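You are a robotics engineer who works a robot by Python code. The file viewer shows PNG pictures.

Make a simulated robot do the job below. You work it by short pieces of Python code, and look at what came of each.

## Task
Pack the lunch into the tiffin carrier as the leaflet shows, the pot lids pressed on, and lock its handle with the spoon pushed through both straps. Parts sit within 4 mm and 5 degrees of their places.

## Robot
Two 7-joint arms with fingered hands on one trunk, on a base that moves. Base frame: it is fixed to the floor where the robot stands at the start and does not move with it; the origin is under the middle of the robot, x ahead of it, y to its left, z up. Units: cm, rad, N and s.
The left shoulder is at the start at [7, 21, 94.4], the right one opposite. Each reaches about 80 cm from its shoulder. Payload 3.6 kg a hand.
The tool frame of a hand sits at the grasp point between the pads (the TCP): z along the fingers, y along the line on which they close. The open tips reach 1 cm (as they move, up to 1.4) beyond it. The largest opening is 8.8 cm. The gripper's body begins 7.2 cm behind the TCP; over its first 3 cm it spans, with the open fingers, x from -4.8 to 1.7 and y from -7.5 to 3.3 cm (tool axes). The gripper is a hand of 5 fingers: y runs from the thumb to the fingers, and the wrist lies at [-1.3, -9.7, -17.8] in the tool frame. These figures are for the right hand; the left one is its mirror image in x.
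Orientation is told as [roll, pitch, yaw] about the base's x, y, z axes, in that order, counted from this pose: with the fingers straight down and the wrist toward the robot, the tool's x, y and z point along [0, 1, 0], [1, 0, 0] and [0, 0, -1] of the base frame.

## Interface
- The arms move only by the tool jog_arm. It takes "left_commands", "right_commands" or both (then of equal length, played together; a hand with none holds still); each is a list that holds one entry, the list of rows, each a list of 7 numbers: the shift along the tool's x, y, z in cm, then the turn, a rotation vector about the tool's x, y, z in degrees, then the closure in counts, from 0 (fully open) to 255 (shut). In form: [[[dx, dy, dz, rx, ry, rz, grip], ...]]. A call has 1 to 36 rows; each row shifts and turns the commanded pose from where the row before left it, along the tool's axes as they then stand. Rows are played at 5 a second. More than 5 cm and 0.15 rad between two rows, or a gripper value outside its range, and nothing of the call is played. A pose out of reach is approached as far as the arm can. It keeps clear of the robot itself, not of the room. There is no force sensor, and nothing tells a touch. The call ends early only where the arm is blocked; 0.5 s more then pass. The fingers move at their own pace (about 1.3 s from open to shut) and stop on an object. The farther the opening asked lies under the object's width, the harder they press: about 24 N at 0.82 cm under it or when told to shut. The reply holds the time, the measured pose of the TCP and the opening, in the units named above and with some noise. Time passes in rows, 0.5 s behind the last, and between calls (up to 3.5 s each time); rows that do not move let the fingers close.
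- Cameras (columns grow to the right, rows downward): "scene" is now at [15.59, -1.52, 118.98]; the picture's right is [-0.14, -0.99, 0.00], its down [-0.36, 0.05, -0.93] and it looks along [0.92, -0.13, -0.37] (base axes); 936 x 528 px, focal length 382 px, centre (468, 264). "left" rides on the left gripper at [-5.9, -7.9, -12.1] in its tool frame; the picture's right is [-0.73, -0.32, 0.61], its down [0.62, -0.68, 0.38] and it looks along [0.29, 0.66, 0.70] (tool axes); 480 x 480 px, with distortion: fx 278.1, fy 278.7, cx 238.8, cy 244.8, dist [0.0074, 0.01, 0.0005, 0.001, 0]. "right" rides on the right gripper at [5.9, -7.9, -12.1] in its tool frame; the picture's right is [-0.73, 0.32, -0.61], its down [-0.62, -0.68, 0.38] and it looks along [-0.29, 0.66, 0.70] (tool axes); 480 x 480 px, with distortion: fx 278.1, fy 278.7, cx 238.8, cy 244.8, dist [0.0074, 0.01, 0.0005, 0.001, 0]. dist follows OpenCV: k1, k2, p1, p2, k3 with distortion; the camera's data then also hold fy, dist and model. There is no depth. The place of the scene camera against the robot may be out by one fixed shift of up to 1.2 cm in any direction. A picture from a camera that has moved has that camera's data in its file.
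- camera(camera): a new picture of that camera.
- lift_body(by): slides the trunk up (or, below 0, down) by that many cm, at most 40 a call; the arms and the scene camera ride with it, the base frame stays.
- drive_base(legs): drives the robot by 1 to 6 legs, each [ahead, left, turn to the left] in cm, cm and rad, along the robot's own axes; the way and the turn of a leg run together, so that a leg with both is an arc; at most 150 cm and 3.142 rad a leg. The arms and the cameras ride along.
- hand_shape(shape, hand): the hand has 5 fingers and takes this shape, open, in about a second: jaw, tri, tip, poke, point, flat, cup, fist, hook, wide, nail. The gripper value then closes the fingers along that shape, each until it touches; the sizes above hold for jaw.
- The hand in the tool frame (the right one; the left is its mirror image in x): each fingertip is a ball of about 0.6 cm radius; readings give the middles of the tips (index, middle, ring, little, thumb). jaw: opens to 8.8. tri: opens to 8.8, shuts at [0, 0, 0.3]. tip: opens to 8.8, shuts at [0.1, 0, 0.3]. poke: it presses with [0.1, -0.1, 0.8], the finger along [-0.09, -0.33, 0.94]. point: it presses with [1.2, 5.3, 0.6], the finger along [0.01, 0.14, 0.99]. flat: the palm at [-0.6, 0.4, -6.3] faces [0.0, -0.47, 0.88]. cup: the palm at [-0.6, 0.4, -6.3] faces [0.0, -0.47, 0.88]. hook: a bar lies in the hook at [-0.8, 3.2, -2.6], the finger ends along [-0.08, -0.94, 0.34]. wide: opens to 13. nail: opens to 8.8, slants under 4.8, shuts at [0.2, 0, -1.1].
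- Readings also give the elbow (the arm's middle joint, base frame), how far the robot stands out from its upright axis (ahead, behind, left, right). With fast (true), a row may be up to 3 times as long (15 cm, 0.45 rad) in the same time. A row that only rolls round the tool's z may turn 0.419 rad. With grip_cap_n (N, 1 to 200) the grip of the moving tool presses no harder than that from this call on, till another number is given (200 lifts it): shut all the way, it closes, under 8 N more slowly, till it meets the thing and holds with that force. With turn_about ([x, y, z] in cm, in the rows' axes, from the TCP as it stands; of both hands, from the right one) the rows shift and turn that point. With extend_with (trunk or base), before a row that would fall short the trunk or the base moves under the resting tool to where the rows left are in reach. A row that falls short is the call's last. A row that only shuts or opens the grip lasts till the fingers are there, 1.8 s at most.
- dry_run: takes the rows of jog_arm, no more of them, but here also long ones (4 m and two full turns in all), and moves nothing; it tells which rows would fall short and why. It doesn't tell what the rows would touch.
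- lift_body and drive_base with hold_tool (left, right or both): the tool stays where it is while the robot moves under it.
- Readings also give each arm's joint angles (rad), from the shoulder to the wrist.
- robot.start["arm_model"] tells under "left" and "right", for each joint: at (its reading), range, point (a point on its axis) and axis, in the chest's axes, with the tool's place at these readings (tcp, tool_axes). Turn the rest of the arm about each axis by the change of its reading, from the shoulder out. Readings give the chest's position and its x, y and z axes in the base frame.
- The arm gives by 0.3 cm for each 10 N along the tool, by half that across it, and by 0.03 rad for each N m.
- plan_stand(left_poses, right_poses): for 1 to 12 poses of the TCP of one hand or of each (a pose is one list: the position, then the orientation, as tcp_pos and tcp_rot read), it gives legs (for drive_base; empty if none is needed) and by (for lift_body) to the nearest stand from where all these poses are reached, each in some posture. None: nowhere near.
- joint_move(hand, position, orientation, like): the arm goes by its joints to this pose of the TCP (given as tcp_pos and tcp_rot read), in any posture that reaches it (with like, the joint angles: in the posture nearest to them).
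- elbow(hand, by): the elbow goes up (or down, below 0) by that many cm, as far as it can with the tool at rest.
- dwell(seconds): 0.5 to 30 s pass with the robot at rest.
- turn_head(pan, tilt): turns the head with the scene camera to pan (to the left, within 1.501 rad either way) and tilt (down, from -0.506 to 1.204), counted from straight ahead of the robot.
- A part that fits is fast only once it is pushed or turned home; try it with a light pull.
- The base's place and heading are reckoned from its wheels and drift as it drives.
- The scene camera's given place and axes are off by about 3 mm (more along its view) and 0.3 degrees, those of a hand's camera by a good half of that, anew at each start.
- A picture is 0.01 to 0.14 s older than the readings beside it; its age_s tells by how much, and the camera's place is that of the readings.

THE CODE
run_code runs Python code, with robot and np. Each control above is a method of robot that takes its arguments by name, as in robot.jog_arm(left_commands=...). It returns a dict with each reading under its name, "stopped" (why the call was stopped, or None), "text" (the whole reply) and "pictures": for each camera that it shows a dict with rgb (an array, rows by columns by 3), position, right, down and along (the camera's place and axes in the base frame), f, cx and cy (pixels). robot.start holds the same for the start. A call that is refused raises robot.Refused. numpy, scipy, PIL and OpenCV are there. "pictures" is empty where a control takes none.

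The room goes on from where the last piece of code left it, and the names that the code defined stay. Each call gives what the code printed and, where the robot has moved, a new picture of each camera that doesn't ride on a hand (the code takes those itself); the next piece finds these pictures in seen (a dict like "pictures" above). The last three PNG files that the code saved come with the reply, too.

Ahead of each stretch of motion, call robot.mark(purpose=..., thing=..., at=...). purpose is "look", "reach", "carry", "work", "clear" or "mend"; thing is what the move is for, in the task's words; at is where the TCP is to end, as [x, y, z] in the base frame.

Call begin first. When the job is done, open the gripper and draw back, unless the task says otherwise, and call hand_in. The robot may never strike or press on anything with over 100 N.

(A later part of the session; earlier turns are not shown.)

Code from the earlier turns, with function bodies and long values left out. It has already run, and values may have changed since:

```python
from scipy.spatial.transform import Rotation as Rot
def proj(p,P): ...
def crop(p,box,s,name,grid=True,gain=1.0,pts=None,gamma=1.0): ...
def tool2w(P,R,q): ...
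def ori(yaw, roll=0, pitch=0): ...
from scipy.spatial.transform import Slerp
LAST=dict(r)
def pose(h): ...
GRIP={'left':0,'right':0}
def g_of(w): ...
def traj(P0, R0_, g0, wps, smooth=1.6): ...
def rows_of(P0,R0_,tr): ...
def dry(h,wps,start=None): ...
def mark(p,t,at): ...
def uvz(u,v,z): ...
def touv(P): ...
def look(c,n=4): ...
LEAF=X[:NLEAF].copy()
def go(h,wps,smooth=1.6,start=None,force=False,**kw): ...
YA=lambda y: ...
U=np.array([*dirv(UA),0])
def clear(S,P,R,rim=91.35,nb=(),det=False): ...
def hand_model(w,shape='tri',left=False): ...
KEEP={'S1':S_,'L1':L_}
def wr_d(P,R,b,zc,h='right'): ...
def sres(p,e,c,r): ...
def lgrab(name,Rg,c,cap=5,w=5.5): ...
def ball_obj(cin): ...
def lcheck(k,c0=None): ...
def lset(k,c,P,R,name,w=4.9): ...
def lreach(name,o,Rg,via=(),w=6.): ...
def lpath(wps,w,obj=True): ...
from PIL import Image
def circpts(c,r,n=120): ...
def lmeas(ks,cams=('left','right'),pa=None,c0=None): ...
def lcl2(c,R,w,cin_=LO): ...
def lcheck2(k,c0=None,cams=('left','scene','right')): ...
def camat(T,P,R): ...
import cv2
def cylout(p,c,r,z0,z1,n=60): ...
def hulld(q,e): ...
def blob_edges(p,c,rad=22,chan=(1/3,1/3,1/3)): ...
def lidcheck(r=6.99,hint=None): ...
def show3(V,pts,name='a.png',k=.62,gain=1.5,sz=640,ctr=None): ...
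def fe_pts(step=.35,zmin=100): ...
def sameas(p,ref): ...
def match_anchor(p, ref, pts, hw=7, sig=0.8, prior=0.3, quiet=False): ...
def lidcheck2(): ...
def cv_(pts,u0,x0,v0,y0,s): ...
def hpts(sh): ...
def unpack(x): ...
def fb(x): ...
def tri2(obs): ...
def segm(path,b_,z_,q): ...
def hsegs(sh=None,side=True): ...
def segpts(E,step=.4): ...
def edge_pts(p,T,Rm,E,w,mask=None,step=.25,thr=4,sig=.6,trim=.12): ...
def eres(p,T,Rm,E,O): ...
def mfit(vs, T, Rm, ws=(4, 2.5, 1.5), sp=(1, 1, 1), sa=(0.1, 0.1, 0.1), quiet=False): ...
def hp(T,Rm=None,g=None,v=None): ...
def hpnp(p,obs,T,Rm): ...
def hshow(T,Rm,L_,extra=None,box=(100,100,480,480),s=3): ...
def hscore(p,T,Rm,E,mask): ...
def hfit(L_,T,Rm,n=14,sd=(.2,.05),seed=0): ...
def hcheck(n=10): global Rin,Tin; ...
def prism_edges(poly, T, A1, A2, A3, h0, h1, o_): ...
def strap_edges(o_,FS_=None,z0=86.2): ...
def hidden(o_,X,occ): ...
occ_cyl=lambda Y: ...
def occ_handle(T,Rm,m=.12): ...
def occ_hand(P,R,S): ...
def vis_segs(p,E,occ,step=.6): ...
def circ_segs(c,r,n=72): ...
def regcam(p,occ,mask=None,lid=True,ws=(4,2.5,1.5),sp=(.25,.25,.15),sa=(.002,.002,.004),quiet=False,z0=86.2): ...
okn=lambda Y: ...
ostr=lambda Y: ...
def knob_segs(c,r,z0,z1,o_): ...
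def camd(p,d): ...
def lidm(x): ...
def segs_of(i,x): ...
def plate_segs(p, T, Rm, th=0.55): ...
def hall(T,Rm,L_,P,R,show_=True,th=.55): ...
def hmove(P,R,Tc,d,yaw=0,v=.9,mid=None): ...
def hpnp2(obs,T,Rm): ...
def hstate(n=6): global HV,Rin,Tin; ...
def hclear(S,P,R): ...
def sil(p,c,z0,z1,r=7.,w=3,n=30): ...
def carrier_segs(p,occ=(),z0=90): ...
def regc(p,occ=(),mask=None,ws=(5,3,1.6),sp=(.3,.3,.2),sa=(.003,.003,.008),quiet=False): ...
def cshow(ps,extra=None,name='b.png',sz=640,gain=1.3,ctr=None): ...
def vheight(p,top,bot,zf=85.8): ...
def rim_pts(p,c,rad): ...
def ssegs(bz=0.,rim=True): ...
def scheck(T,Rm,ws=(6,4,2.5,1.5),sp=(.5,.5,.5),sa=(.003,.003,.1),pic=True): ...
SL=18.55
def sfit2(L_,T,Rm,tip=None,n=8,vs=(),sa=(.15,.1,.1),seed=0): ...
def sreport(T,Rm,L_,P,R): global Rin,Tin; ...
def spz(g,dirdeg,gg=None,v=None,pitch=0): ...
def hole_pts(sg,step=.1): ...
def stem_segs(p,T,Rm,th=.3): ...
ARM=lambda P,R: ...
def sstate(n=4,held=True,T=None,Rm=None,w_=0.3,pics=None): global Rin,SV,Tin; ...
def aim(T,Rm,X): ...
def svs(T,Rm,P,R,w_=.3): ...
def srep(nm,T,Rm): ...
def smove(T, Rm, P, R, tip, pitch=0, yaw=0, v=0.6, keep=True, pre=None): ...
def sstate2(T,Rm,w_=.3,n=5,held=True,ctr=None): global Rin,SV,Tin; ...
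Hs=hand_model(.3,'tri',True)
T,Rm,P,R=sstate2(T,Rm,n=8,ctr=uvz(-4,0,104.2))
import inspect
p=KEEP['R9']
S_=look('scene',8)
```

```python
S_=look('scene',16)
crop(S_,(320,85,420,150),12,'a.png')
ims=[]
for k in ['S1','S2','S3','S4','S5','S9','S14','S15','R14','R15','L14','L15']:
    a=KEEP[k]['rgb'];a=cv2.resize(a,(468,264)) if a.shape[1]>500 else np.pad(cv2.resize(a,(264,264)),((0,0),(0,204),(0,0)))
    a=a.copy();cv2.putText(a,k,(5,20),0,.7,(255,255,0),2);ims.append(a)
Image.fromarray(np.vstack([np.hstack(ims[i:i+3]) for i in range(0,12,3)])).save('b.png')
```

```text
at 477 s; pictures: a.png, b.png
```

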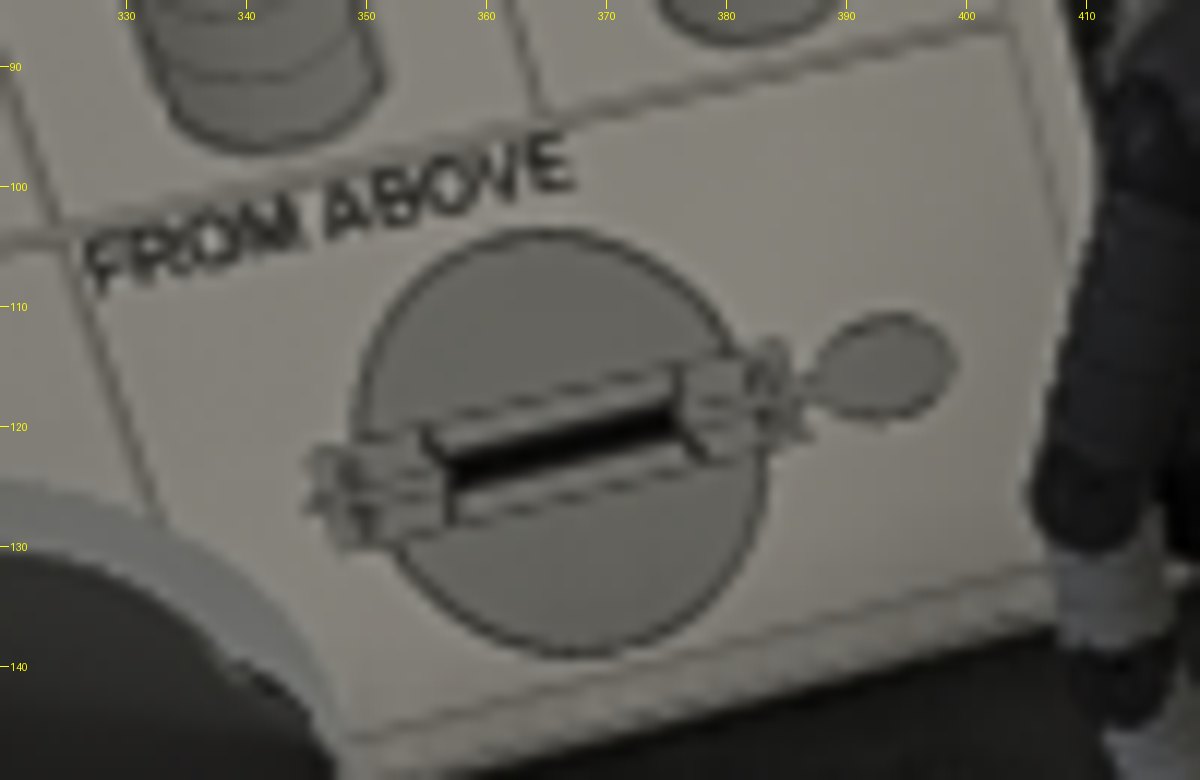

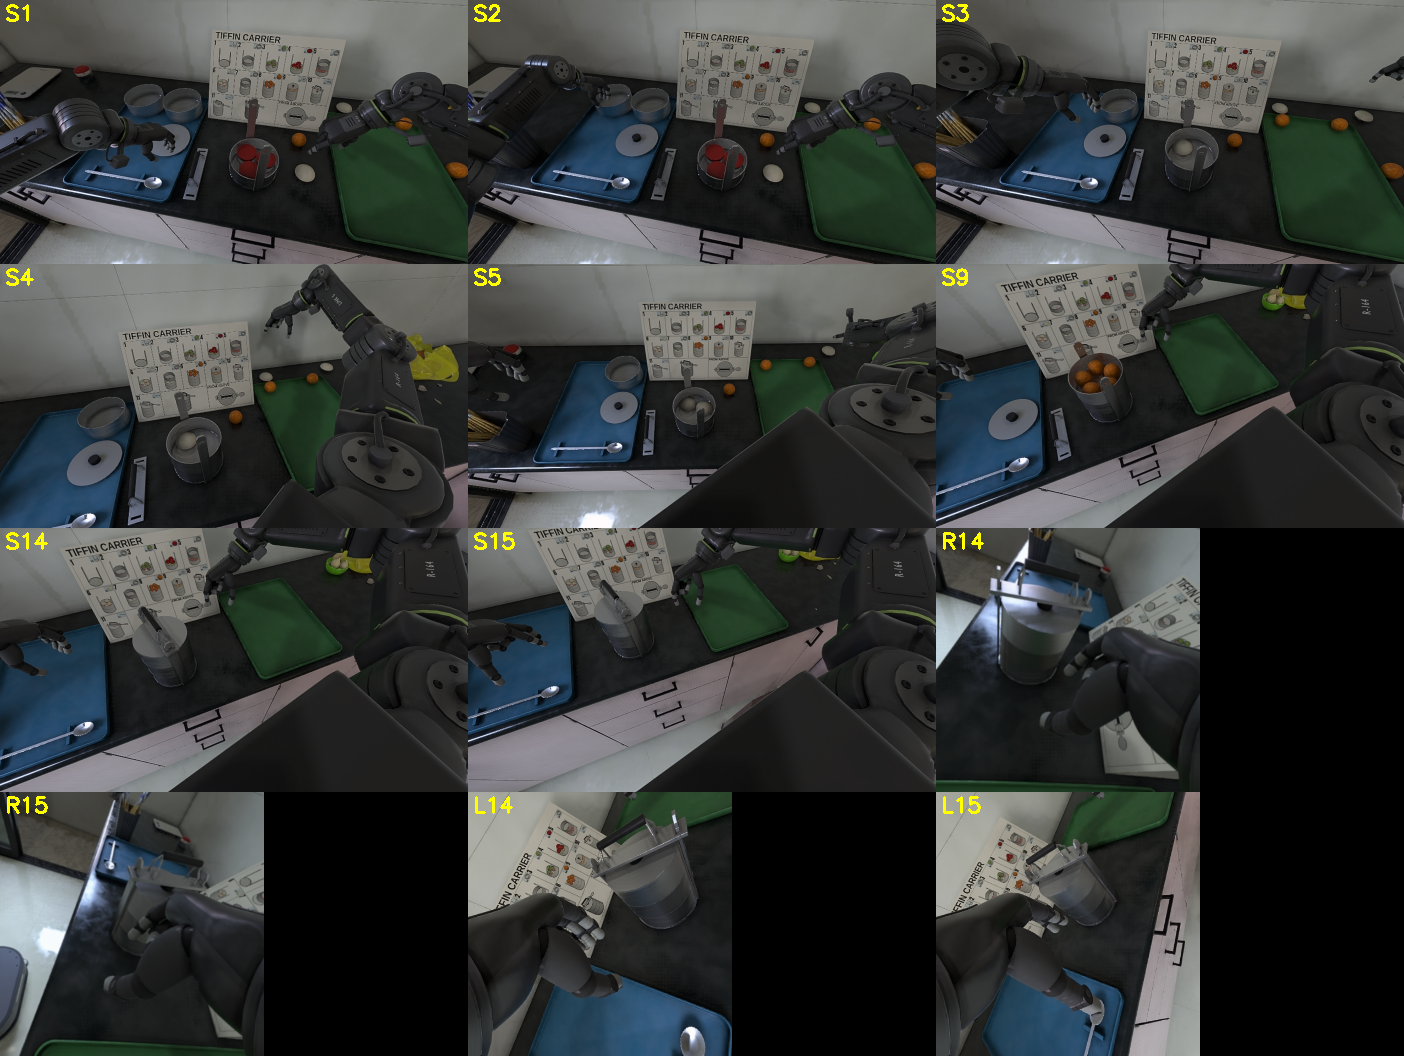

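```python
srep('now',T,Rm)
tp=uvz(5.2,0,104.15)
t0=T+Rm@[SL,0,-.15]
mark('work','spoon',P+tp-t0)
T,Rm=smove(T,Rm,P,R,tp,v=1.0)
T,Rm,P,R=sstate2(T,Rm)
print(touv(P),LAST['left_grip_width'] if 'left_grip_width' in LAST else LAST.keys())
```

```text
now tip [  0.5    0.08 104.27] neck [-18.05   0.01 104.36] near hole [  0.05 104.31] far hole [  0.11 104.23] ang [1.29 0.3  0.21]
rows 7 err [-0.02 -0.03 -0.07] [0.13 0.23 0.19]
left t 478.9 P [ 85.71   0.18 104.28] rpy [ -0.85  -3.3  -73.07] w 0.16 q [1.459, 0.312, -1.436, 1.508, 1.66, -0.984, -0.293] stop None
reg [-0.19 -0.08  0.06] [-0.09  0.05  0.  ] [-0.02  0.05  0.03]
pred tip [  5.17   0.03 104.03] neck [-13.38  -0.03 104.09] near hole [ -0.01 104.07] far hole [  0.04 104.02] ang [1.47 0.2  0.19]
149 tip [  5.27  -0.28 104.02] neck [-13.28   0.1  104.12] near hole [ -0.02 104.09] far hole [ -0.33 104.01] ang [ 1.86  0.31 -1.18]
149 tip [  5.27  -0.29 104.02] neck [-13.28   0.09 104.13] near hole [ -0.03 104.09] far hole [ -0.33 104.01] ang [ 1.81  0.32 -1.18]
148 tip [  5.26  -0.29 104.02] neck [-13.28   0.09 104.12] near hole [ -0.03 104.09] far hole [ -0.34 104.01] ang [ 1.33  0.31 -1.19]
scores [46.5]
in hand tip [15.28  1.5   0.11] grip [0.07 0.03 0.14]
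[-10.15   0.09 104.28] 0.16
at 479 s; pictures: scene, a.png
```

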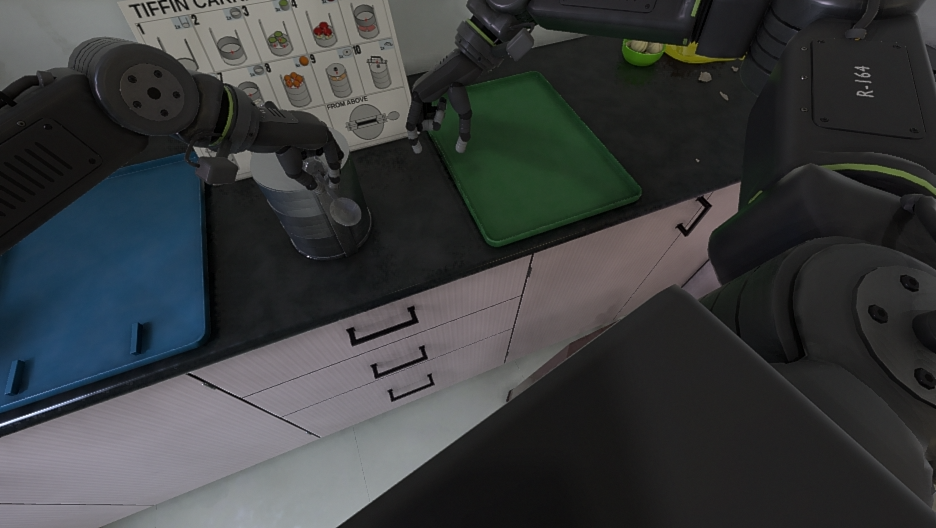

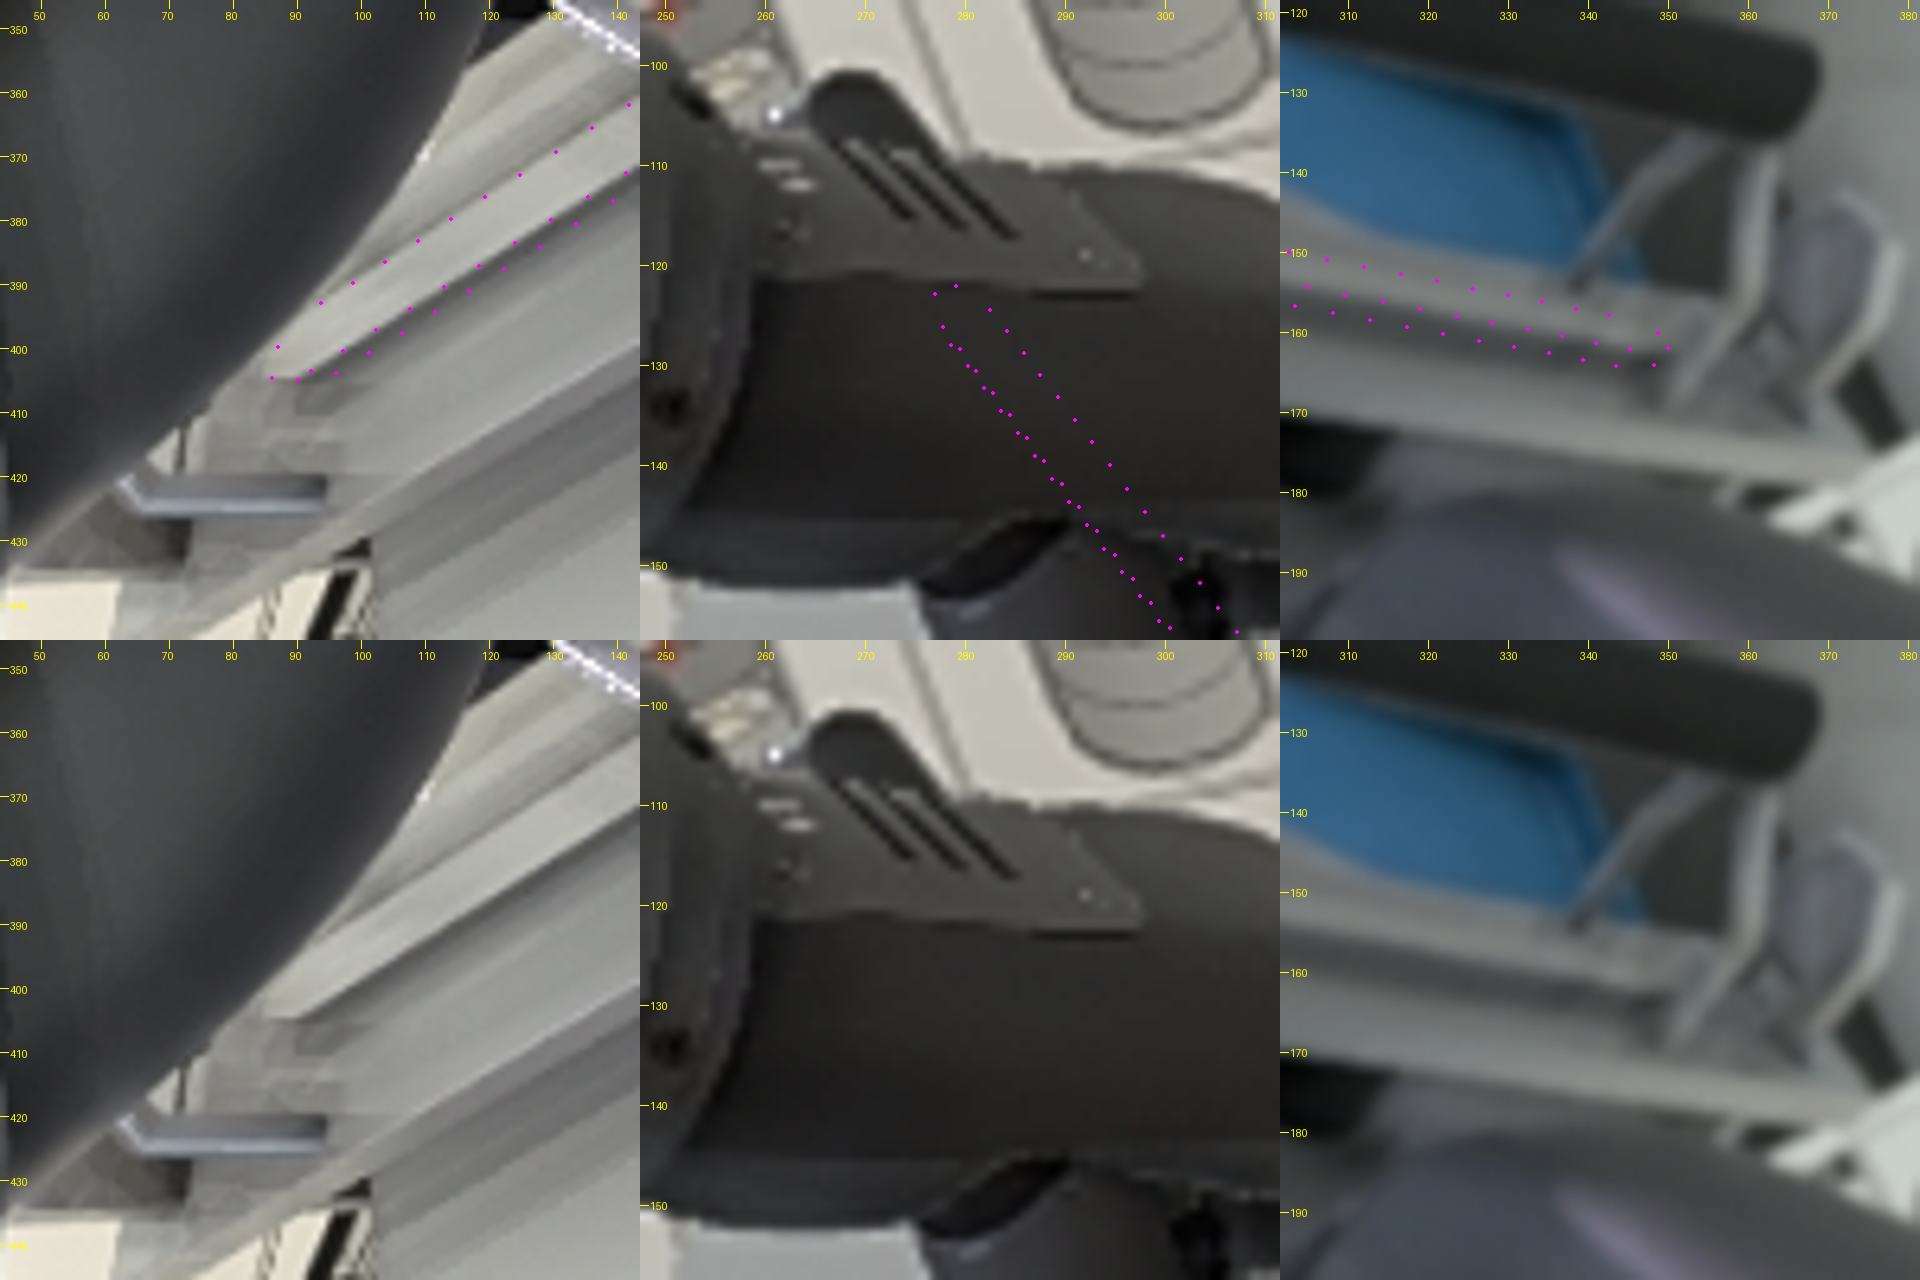

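```python
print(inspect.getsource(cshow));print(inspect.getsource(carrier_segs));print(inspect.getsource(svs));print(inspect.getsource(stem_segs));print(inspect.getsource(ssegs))
La,Sa,Ra=SV
def ov(p,box,s,name,T,Rm,gain=1.4):
    pts=np.vstack([segpts(carrier_segs(p,()),.5),T+segpts(ssegs(p,T,Rm),.5)@Rm.T])
    crop(p,box,s,name,gain=gain,pts=proj(p,pts))
ov(La,(0,160,400,480),4,'a.png',T,Rm)
ov(Ra,(130,80,400,260),6,'b.png',T,Rm)
```

```text
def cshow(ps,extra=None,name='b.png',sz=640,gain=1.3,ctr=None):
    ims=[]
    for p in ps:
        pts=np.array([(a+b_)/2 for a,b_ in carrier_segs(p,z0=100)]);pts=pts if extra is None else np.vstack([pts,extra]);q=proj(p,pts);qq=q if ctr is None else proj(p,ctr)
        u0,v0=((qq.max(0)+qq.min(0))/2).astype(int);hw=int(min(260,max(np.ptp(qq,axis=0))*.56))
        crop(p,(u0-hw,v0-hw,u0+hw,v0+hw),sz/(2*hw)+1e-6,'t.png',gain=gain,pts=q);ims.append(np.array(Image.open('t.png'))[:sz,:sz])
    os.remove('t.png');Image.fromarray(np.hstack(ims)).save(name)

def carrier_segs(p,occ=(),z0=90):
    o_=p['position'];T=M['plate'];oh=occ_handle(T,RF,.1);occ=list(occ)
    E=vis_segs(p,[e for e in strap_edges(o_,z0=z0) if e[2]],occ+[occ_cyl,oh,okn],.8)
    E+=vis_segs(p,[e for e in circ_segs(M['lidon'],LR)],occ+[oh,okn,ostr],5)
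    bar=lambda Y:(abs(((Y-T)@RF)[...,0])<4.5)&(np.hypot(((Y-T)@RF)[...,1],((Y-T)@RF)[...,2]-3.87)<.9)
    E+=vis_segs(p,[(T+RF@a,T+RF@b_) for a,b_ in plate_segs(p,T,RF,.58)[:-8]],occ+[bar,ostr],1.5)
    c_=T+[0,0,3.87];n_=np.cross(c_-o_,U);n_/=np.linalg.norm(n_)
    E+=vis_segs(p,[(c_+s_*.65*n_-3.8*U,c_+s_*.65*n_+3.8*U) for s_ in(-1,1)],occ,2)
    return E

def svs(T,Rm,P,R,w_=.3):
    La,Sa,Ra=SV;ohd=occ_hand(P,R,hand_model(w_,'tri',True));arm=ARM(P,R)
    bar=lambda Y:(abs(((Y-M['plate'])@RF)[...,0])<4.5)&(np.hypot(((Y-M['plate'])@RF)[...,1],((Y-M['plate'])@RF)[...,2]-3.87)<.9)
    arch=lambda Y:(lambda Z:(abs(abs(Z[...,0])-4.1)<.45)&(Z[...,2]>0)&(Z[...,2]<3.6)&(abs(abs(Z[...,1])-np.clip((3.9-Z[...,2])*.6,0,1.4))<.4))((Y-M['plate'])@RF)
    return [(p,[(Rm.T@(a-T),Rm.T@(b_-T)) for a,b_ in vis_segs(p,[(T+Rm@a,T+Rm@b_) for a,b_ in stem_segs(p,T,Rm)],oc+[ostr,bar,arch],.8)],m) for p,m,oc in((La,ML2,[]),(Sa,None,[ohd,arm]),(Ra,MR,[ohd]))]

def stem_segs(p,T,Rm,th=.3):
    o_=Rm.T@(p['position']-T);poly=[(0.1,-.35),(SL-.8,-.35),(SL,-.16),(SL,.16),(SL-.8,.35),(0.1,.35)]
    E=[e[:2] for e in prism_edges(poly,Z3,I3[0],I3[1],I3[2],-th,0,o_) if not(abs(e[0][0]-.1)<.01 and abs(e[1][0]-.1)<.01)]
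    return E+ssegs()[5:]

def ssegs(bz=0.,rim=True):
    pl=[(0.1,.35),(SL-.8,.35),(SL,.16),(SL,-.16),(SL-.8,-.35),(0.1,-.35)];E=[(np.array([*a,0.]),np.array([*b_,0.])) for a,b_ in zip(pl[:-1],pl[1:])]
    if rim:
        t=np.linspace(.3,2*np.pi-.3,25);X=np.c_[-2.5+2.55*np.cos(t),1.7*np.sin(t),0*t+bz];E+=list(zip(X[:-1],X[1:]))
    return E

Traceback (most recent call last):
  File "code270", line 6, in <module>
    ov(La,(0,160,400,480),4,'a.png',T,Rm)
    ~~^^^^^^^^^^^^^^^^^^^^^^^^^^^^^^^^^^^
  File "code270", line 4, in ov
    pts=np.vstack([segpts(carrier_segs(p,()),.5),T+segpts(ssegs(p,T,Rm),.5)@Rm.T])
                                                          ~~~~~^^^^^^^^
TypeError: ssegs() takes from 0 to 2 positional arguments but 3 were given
at 479 s; pictures: none, as the robot has not moved
```

```python
def ov(p,box,s,name,T,Rm,gain=1.4,d=.5):
    pts=np.vstack([segpts(carrier_segs(p,()),d),T+segpts(ssegs(),d)@Rm.T])
    crop(p,box,s,name,gain=gain,pts=proj(p,pts))
ov(La,(0,160,400,480),4,'a.png',T,Rm)
ov(Ra,(80,60,400,260),5,'b.png',T,Rm)
crop(La,(0,160,400,480),4,'c.png',gain=1.4)
```

```text
at 479 s; pictures: a.png, b.png, c.png
```

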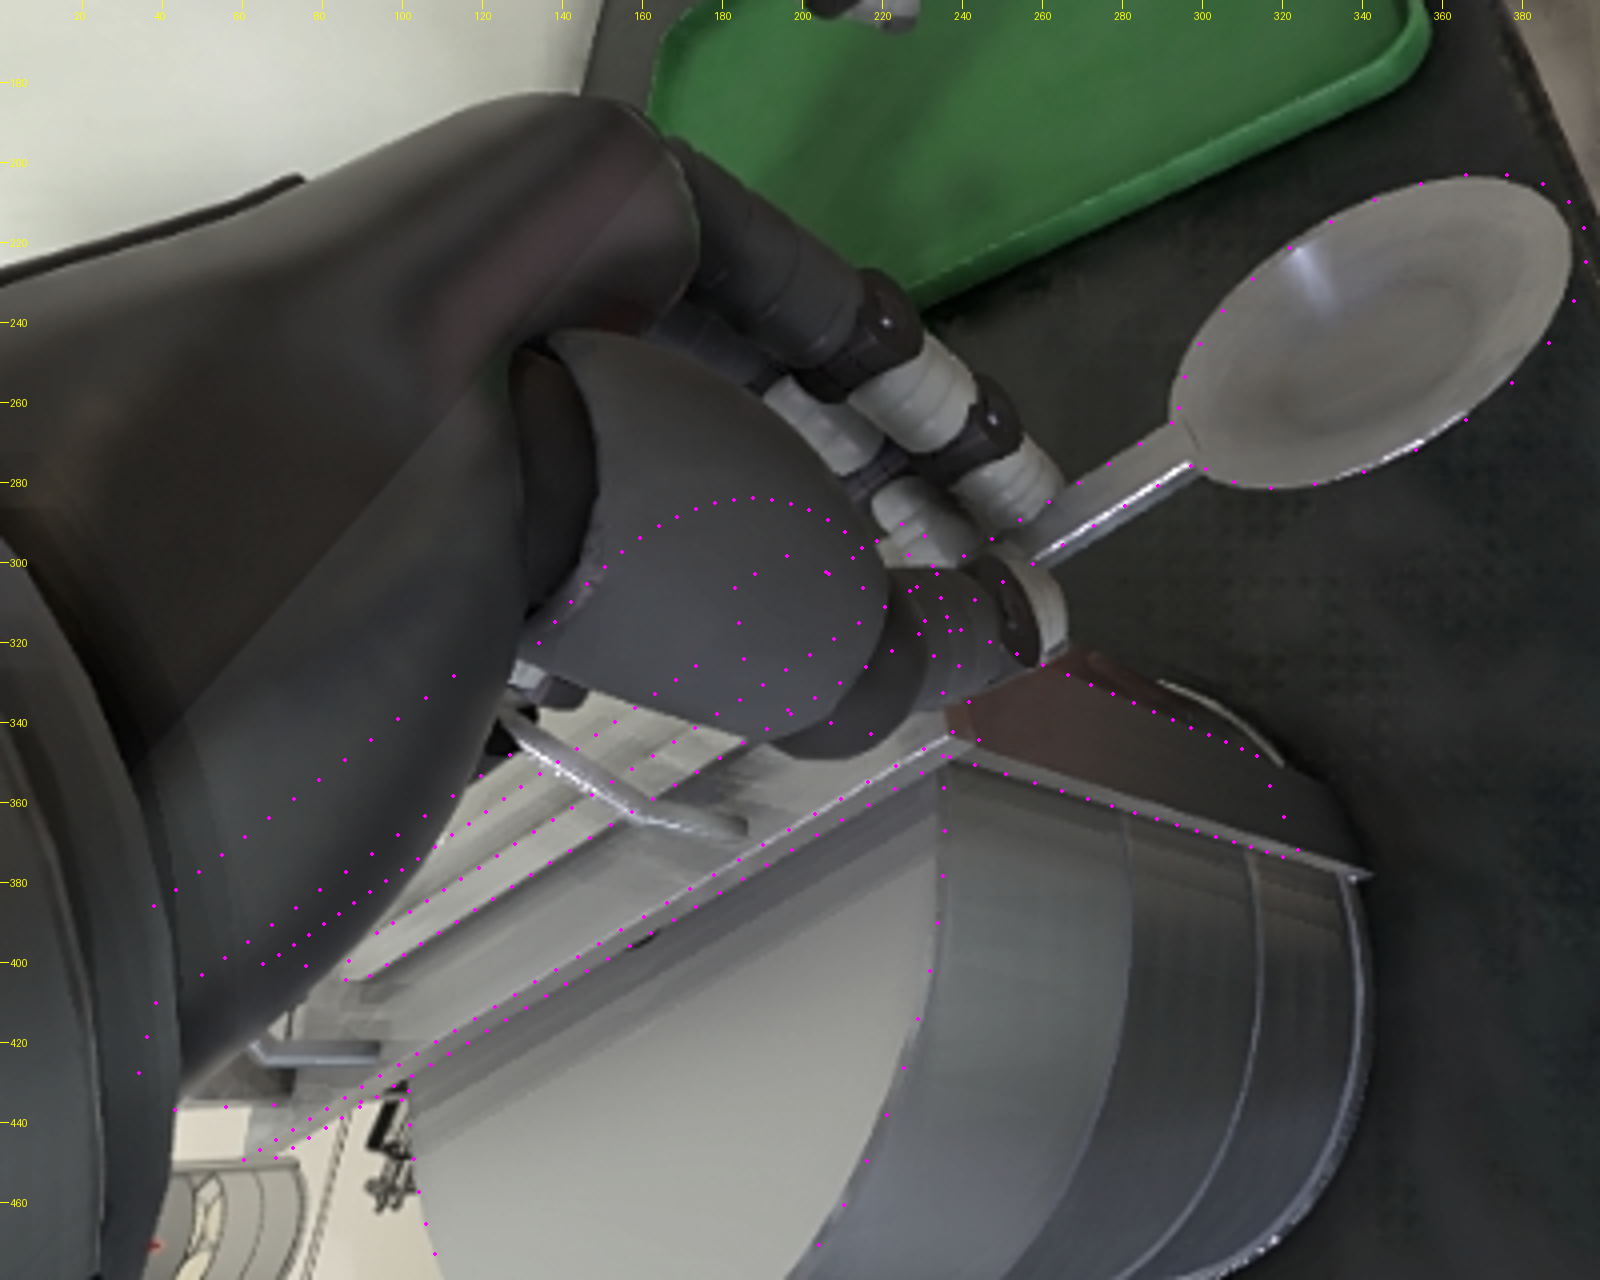

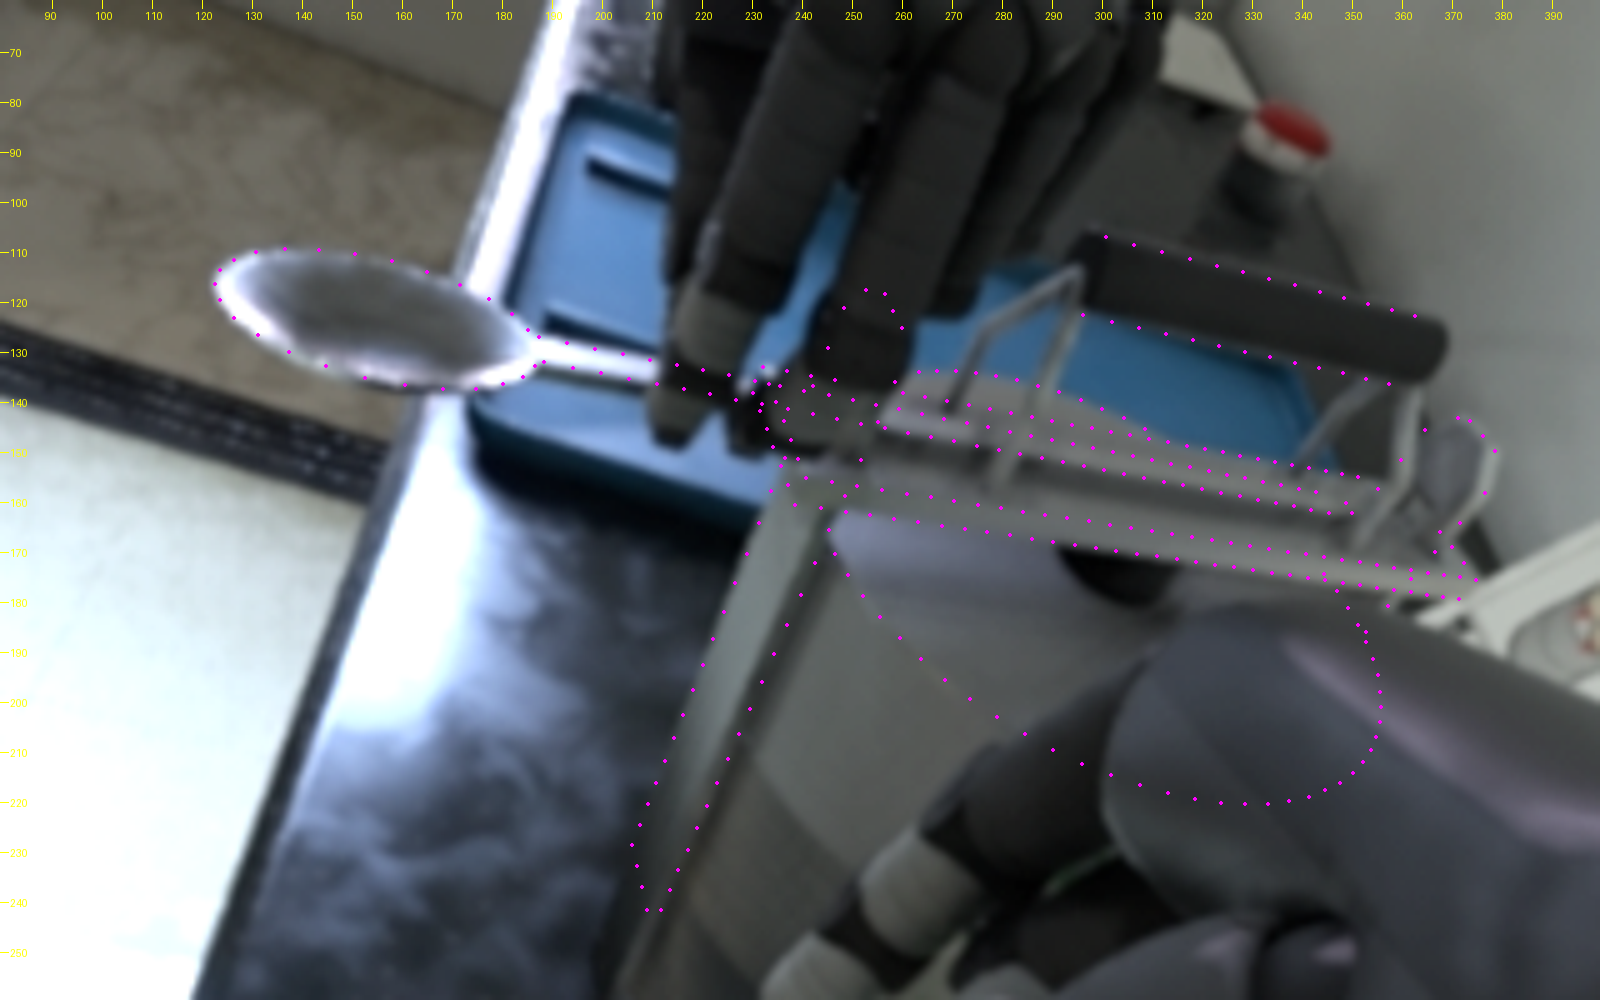

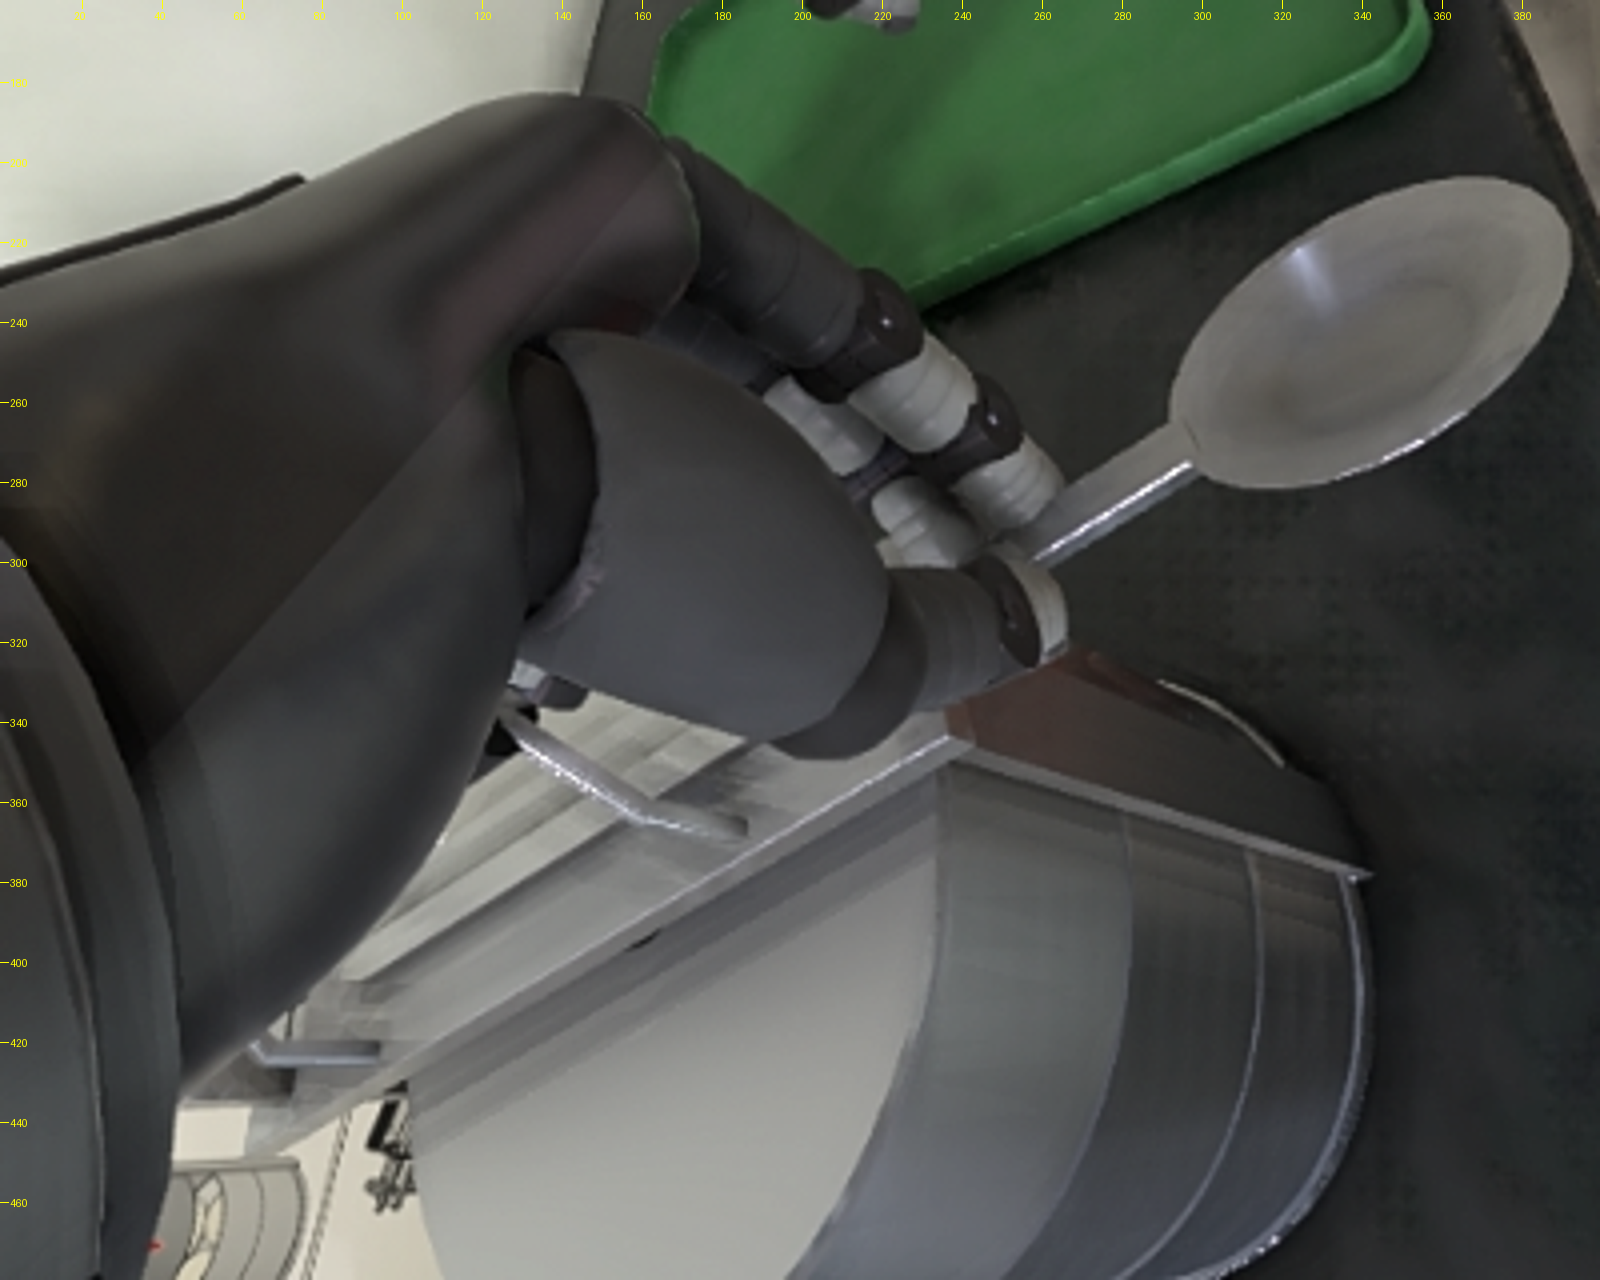

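```python
PL,RL=pose('left');SLh=hand_model(.3,'tri',True);XL=tool2w(PL,RL,SLh[:,:3])
print('left hand uvz extents',np.array([touv(x) for x in XL]).min(0),np.array([touv(x) for x in XL]).max(0))
def hh(P,R,w,PL=PL,RL=RL,wl=.3):
    SLh=hand_model(wl,'tri',True);XL=tool2w(PL,RL,SLh[:,:3])
    S=hand_model(w,'tip');X=tool2w(P,R,S[:,:3]);d=np.linalg.norm(X[:,None]-XL[None],axis=-1)-S[:,3][:,None]-SLh[:,3][None]
    i,j=np.unravel_index(d.argmin(),d.shape);return round(d.min(),2),np.round(S[i,:3],1).tolist(),np.round(SLh[j,:3],1).tolist()
gp=T+Rm@[-2.8,0,-.25];print(touv(gp))
PR0,RR0=pose('right')
for yr in(90,75):
  for ro,pi in[(-20,0),(-30,0),(-45,0),(-60,0),(-30,15),(-45,15),(-30,-10)]:
    Rg=ori(YA(yr),ro,pi);Pg=gp-Rg@[0,0,.3]
    t=dry('right',[(Pg-Rg[:,2]*4,Rg),(Pg,Rg),(Pg+4.1*U,Rg)])
    print(yr,ro,pi,hh(Pg,Rg,4.6),hclear(hand_model(3.3,'tip'),Pg+4.1*U,Rg),round(wr_d(Pg,Rg,LAST['robot x, y, heading'],122.06),1),t[:260].replace('\n',' '))
```

```text
left hand uvz extents [-16.73  -2.7  104.02] [ -5.94  11.03 121.48]
[-16.08   0.16 104.04]
90 -20 0 (np.float64(1.56), [-4.0, 1.4, -4.2], [-0.1, -2.3, -6.3]) (4.74, 2.86, 3.17) 34.0 every row is in reach right fingertips at the last pose, as now bent (base frame): [[83.2, 2.9, 103.9], [83.1, -0.4, 108.2], [84.3, -0.4, 109.3], [84.9, -0.4, 110.1], [84.5, -2.8, 104.0]]
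90 -30 0 (np.float64(2.48), [-4.0, 1.4, -4.2], [-0.1, -2.3, -6.3]) (5.76, 2.88, 3.83) 31.1 every row is in reach right fingertips at the last pose, as now bent (base frame): [[83.2, 2.9, 103.9], [82.4, -0.5, 108.0], [83.3, -0.6, 109.3], [83.9, -0.6, 110.2], [84.5, -2.8, 104.0]]
90 -45 0 (np.float64(4.01), [-4.0, 1.4, -4.2], [-0.1, -2.3, -6.3]) (7.26, 2.91, 3.86) 27.5 every row is in reach right fingertips at the last pose, as now bent (base frame): [[83.2, 2.9, 103.9], [81.5, -0.8, 107.5], [82.0, -0.9, 108.9], [82.3, -1.0, 109.9], [84.5, -2.8, 104.0]]
90 -60 0 (np.float64(4.42), [0.0, -2.9, 0.2], [-0.7, 0.8, -0.4]) (7.51, 2.93, 3.89) 25.2 right hand would fall short: row 1 (row 1: joint 4 at its end (1 is at the shoulder); short by 3.2 cm and 0.297 rad; another posture of the arm reaches the last pose; with extend_with the robot looks for a place from which the rows are in reach) right fingerti
90 -30 15 (np.float64(2.74), [-4.0, 1.4, -4.2], [-0.4, 0.6, -7.5]) (5.74, 2.57, 3.54) 33.4 every row is in reach right fingertips at the last pose, as now bent (base frame): [[82.9, 2.7, 104.6], [82.8, -1.6, 107.8], [83.8, -1.8, 109.0], [84.4, -1.9, 109.9], [84.9, -2.7, 103.3]]
90 -45 15 (np.float64(3.95), [0.0, -2.9, 0.2], [-0.7, 0.8, 0.3]) (7.25, 2.48, 3.45) 30.5 every row is in reach right fingertips at the last pose, as now bent (base frame): [[82.7, 2.7, 104.5], [81.9, -1.8, 107.3], [82.5, -2.1, 108.7], [82.9, -2.3, 109.7], [85.0, -2.6, 103.4]]
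90 -30 -10 (np.float64(2.23), [-4.0, 1.4, -4.2], [-0.1, -2.3, -6.3]) (5.75, 2.89, 3.74) 30.4 every row is in reach right fingertips at the last pose, as now bent (base frame): [[83.5, 2.9, 103.5], [82.3, 0.2, 108.0], [83.1, 0.2, 109.3], [83.6, 0.3, 110.2], [84.2, -2.8, 104.5]]
75 -20 0 (np.float64(1.55), [-4.0, 1.4, -4.2], [-0.1, -2.3, -6.3]) (4.34, 2.52, 2.78) 31.7 every row is in reach right fingertips at the last pose, as now bent (base frame): [[84.0, 3.0, 103.9], [83.0, -0.2, 108.2], [84.1, -0.5, 109.3], [84.8, -0.6, 110.1], [83.7, -2.9, 104.0]]
75 -30 0 (np.float64(2.28), [-4.0, 1.4, -4.2], [-0.1, -2.3, -6.3]) (5.39, 2.51, 3.47) 28.9 every row is in reach right fingertips at the last pose, as now bent (base frame): [[84.0, 3.0, 103.9], [82.3, -0.1, 108.0], [83.2, -0.5, 109.3], [83.7, -0.6, 110.2], [83.7, -2.9, 104.0]]
75 -45 0 (np.float64(3.63), [-4.0, 1.4, -4.2], [-0.1, -2.3, -6.3]) (6.92, 2.49, 3.47) 25.5 right hand would fall short: row 1 (row 1: joint 4 at its end (1 is at the shoulder); short by 1.8 cm and 0.122 rad; another posture of the arm reaches the last pose; with extend_with the robot looks for a place from which the rows are in reach) right fingerti
75 -60 0 (np.float64(4.16), [0.1, 2.9, 0.3], [-0.0, -1.5, -1.5]) (7.24, 2.45, 3.44) 23.5 right hand would fall short: row 1, 2 (row 1: joint 4 at its end (1 is at the shoulder); short by 4.8 cm and 0.384 rad; another posture of the arm reaches the last pose; with extend_with the robot looks for a place from which the rows are in reach) right finge
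75 -30 15 (np.float64(2.72), [-4.0, 1.4, -4.2], [-0.4, 0.6, -7.5]) (5.72, 2.86, 3.78) 29.7 every row is in reach right fingertips at the last pose, as now bent (base frame): [[83.6, 2.9, 104.6], [82.4, -1.3, 107.8], [83.3, -1.8, 109.0], [83.8, -2.0, 109.9], [84.1, -2.8, 103.3]]
75 -45 15 (np.float64(4.22), [-4.0, 1.4, -4.2], [-0.4, 0.6, -7.5]) (7.24, 2.94, 3.88) 26.9 right hand would fall short: row 1 (row 1: joint 4 at its end (1 is at the shoulder); short by 0.8 cm and 0.052 rad; another posture of the arm reaches the last pose; with extend_with the robot looks for a place from which the rows are in reach) right fingerti
75 -30 -10 (np.float64(1.79), [-4.0, 1.4, -4.2], [-0.1, -2.3, -6.3]) (5.15, 2.31, 3.16) 29.3 every row is in reach right fingertips at the last pose, as now bent (base frame): [[84.2, 2.9, 103.5], [82.4, 0.6, 108.0], [83.2, 0.4, 109.3], [83.7, 0.4, 110.2], [83.5, -2.8, 104.5]]
at 479 s; pictures: scene
```

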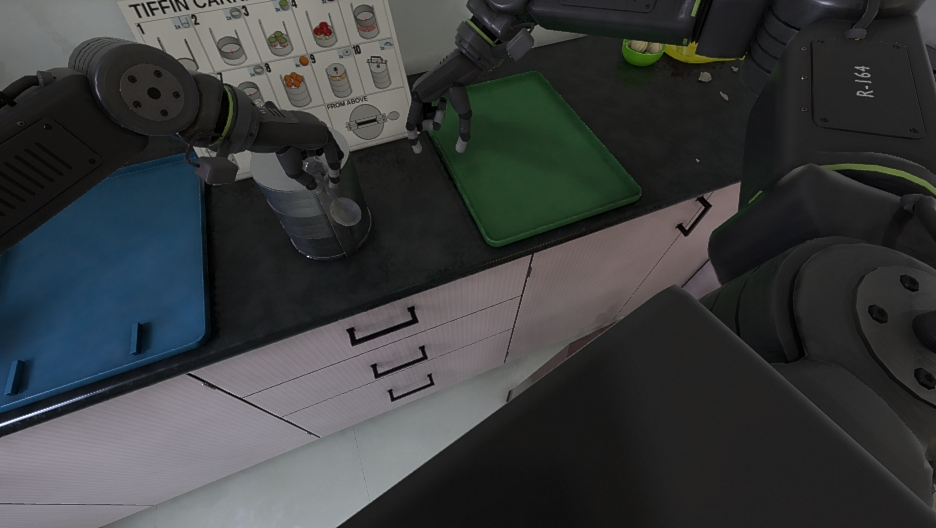

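```python
Rg=ori(YA(90),-35,2);Pg=gp-Rg@[0,0,.3]+np.array([-.03,.05,0])
Rmid=Slerp([0,1],Rot.from_matrix([RR0,Rg]))(.7).as_matrix()
wps=[(uvz(-19,-7.5,107.2),Rmid,g_of(5),3.5),(Pg-Rg[:,2]*3.0,Rg,None,3),(Pg,Rg,None,1.2)]
tr=traj(PR0,RR0,GRIP['right'],wps,1.6)
bw=T+np.array([[-2.5+a*2.55*np.cos(t),a*1.7*np.sin(t),0] for t in np.linspace(0,6.28,24) for a in(1,.5)])@Rm.T
for p_,r_,g_ in tr:
    S=hand_model(5,'tip');X=tool2w(p_,r_,S[:,:3]);print(np.round(touv(p_),1),hh(p_,r_,5)[0],round((np.linalg.norm(X[:,None]-bw[None],axis=-1)-S[:,3:4]).min(),2),hclear(S,p_,r_))
print(robot.dry_run(right_commands=[rows_of(PR0,RR0,tr)])['text'][:300])
```

```text
[-13.8 -15.1 104.5] 8.38 10.61 (12.84, 10.62, 10.06)
[-14.6 -13.9 104.9] 7.48 9.24 (12.44, 9.93, 10.03)
[-15.5 -12.6 105.4] 6.52 7.74 (12.31, 9.38, 10.12)
[-16.4 -11.3 105.8] 6.05 6.41 (12.54, 9.15, 9.99)
[-17.3 -10.  106.3] 6.08 5.24 (12.81, 9.26, 10.03)
[-18.2  -8.7 106.8] 6.18 4.37 (13.06, 9.69, 10.34)
[-18.7  -6.9 107.1] 5.71 3.35 (13.06, 9.91, 10.44)
[-18.6  -4.3 107. ] 4.8 2.12 (12.51, 9.69, 10.12)
[-18.2  -1.6 106.8] 4.49 1.74 (12.29, 9.41, 9.89)
[-17.7  -0.1 106.3] 4.2 1.73 (12.04, 8.73, 9.43)
[-17.1   0.2 105.4] 3.72 1.09 (11.23, 7.9, 8.76)
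[-16.5   0.2 104.6] 3.25 0.71 (10.48, 7.24, 8.19)
[-16.3   0.2 104.3] 3.04 0.66 (10.2, 7.01, 7.98)
every row is in reach
right fingertips at the last pose, as now bent (base frame): [[79.1, 2.0, 104.0], [78.1, -1.6, 107.8], [78.9, -1.8, 109.2], [79.4, -1.8, 110.1], [80.5, -3.7, 103.9]]
at 479 s; pictures: scene
```

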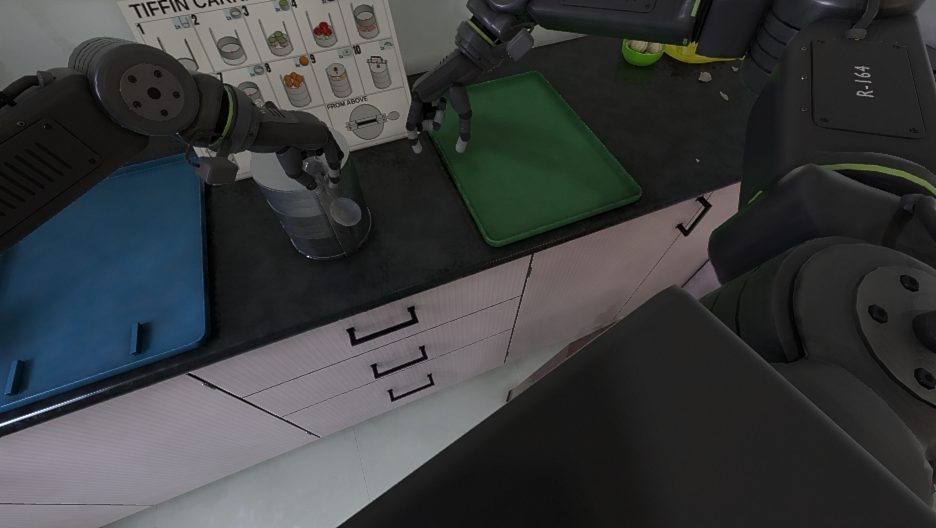

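```python
mark('reach','spoon',Pg)
wps=[(uvz(-19,-7.5,107.2),Rmid,g_of(5),3.5),(Pg-Rg[:,2]*3.0,Rg,None,3),(Pg-Rg[:,2]*1.3,Rg,None,1.5)]
go('right',wps)
L_=look('left',8);R_=look('right',8);S_=look('scene',8)
crop(L_,(0,0,480,480),2,'a.png',gain=1.4);crop(R_,(0,0,480,480),2.5,'b.png',gain=1.6)
print(LAST['right_fingertips'],LAST['right_grip_width'])
```

```text
rows 12 err [-0.06  0.27 -0.03] [-0.02  0.2   0.17]
right t 481.9 P [ 78.95  -1.05 105.32] rpy [-34.82  -1.67 104.43] w 4.91 q [1.759, 1.075, -1.841, 2.337, 1.257, -0.588, -0.44] stop None
[[-0.02, 3.14, 0.33], [-0.73, -0.35, -4.03], [-2.1, -0.55, -4.68], [-3.01, -0.69, -5.11], [-0.1, -3.07, 0.22]] 4.91
at 482 s; pictures: scene, a.png, b.png
```

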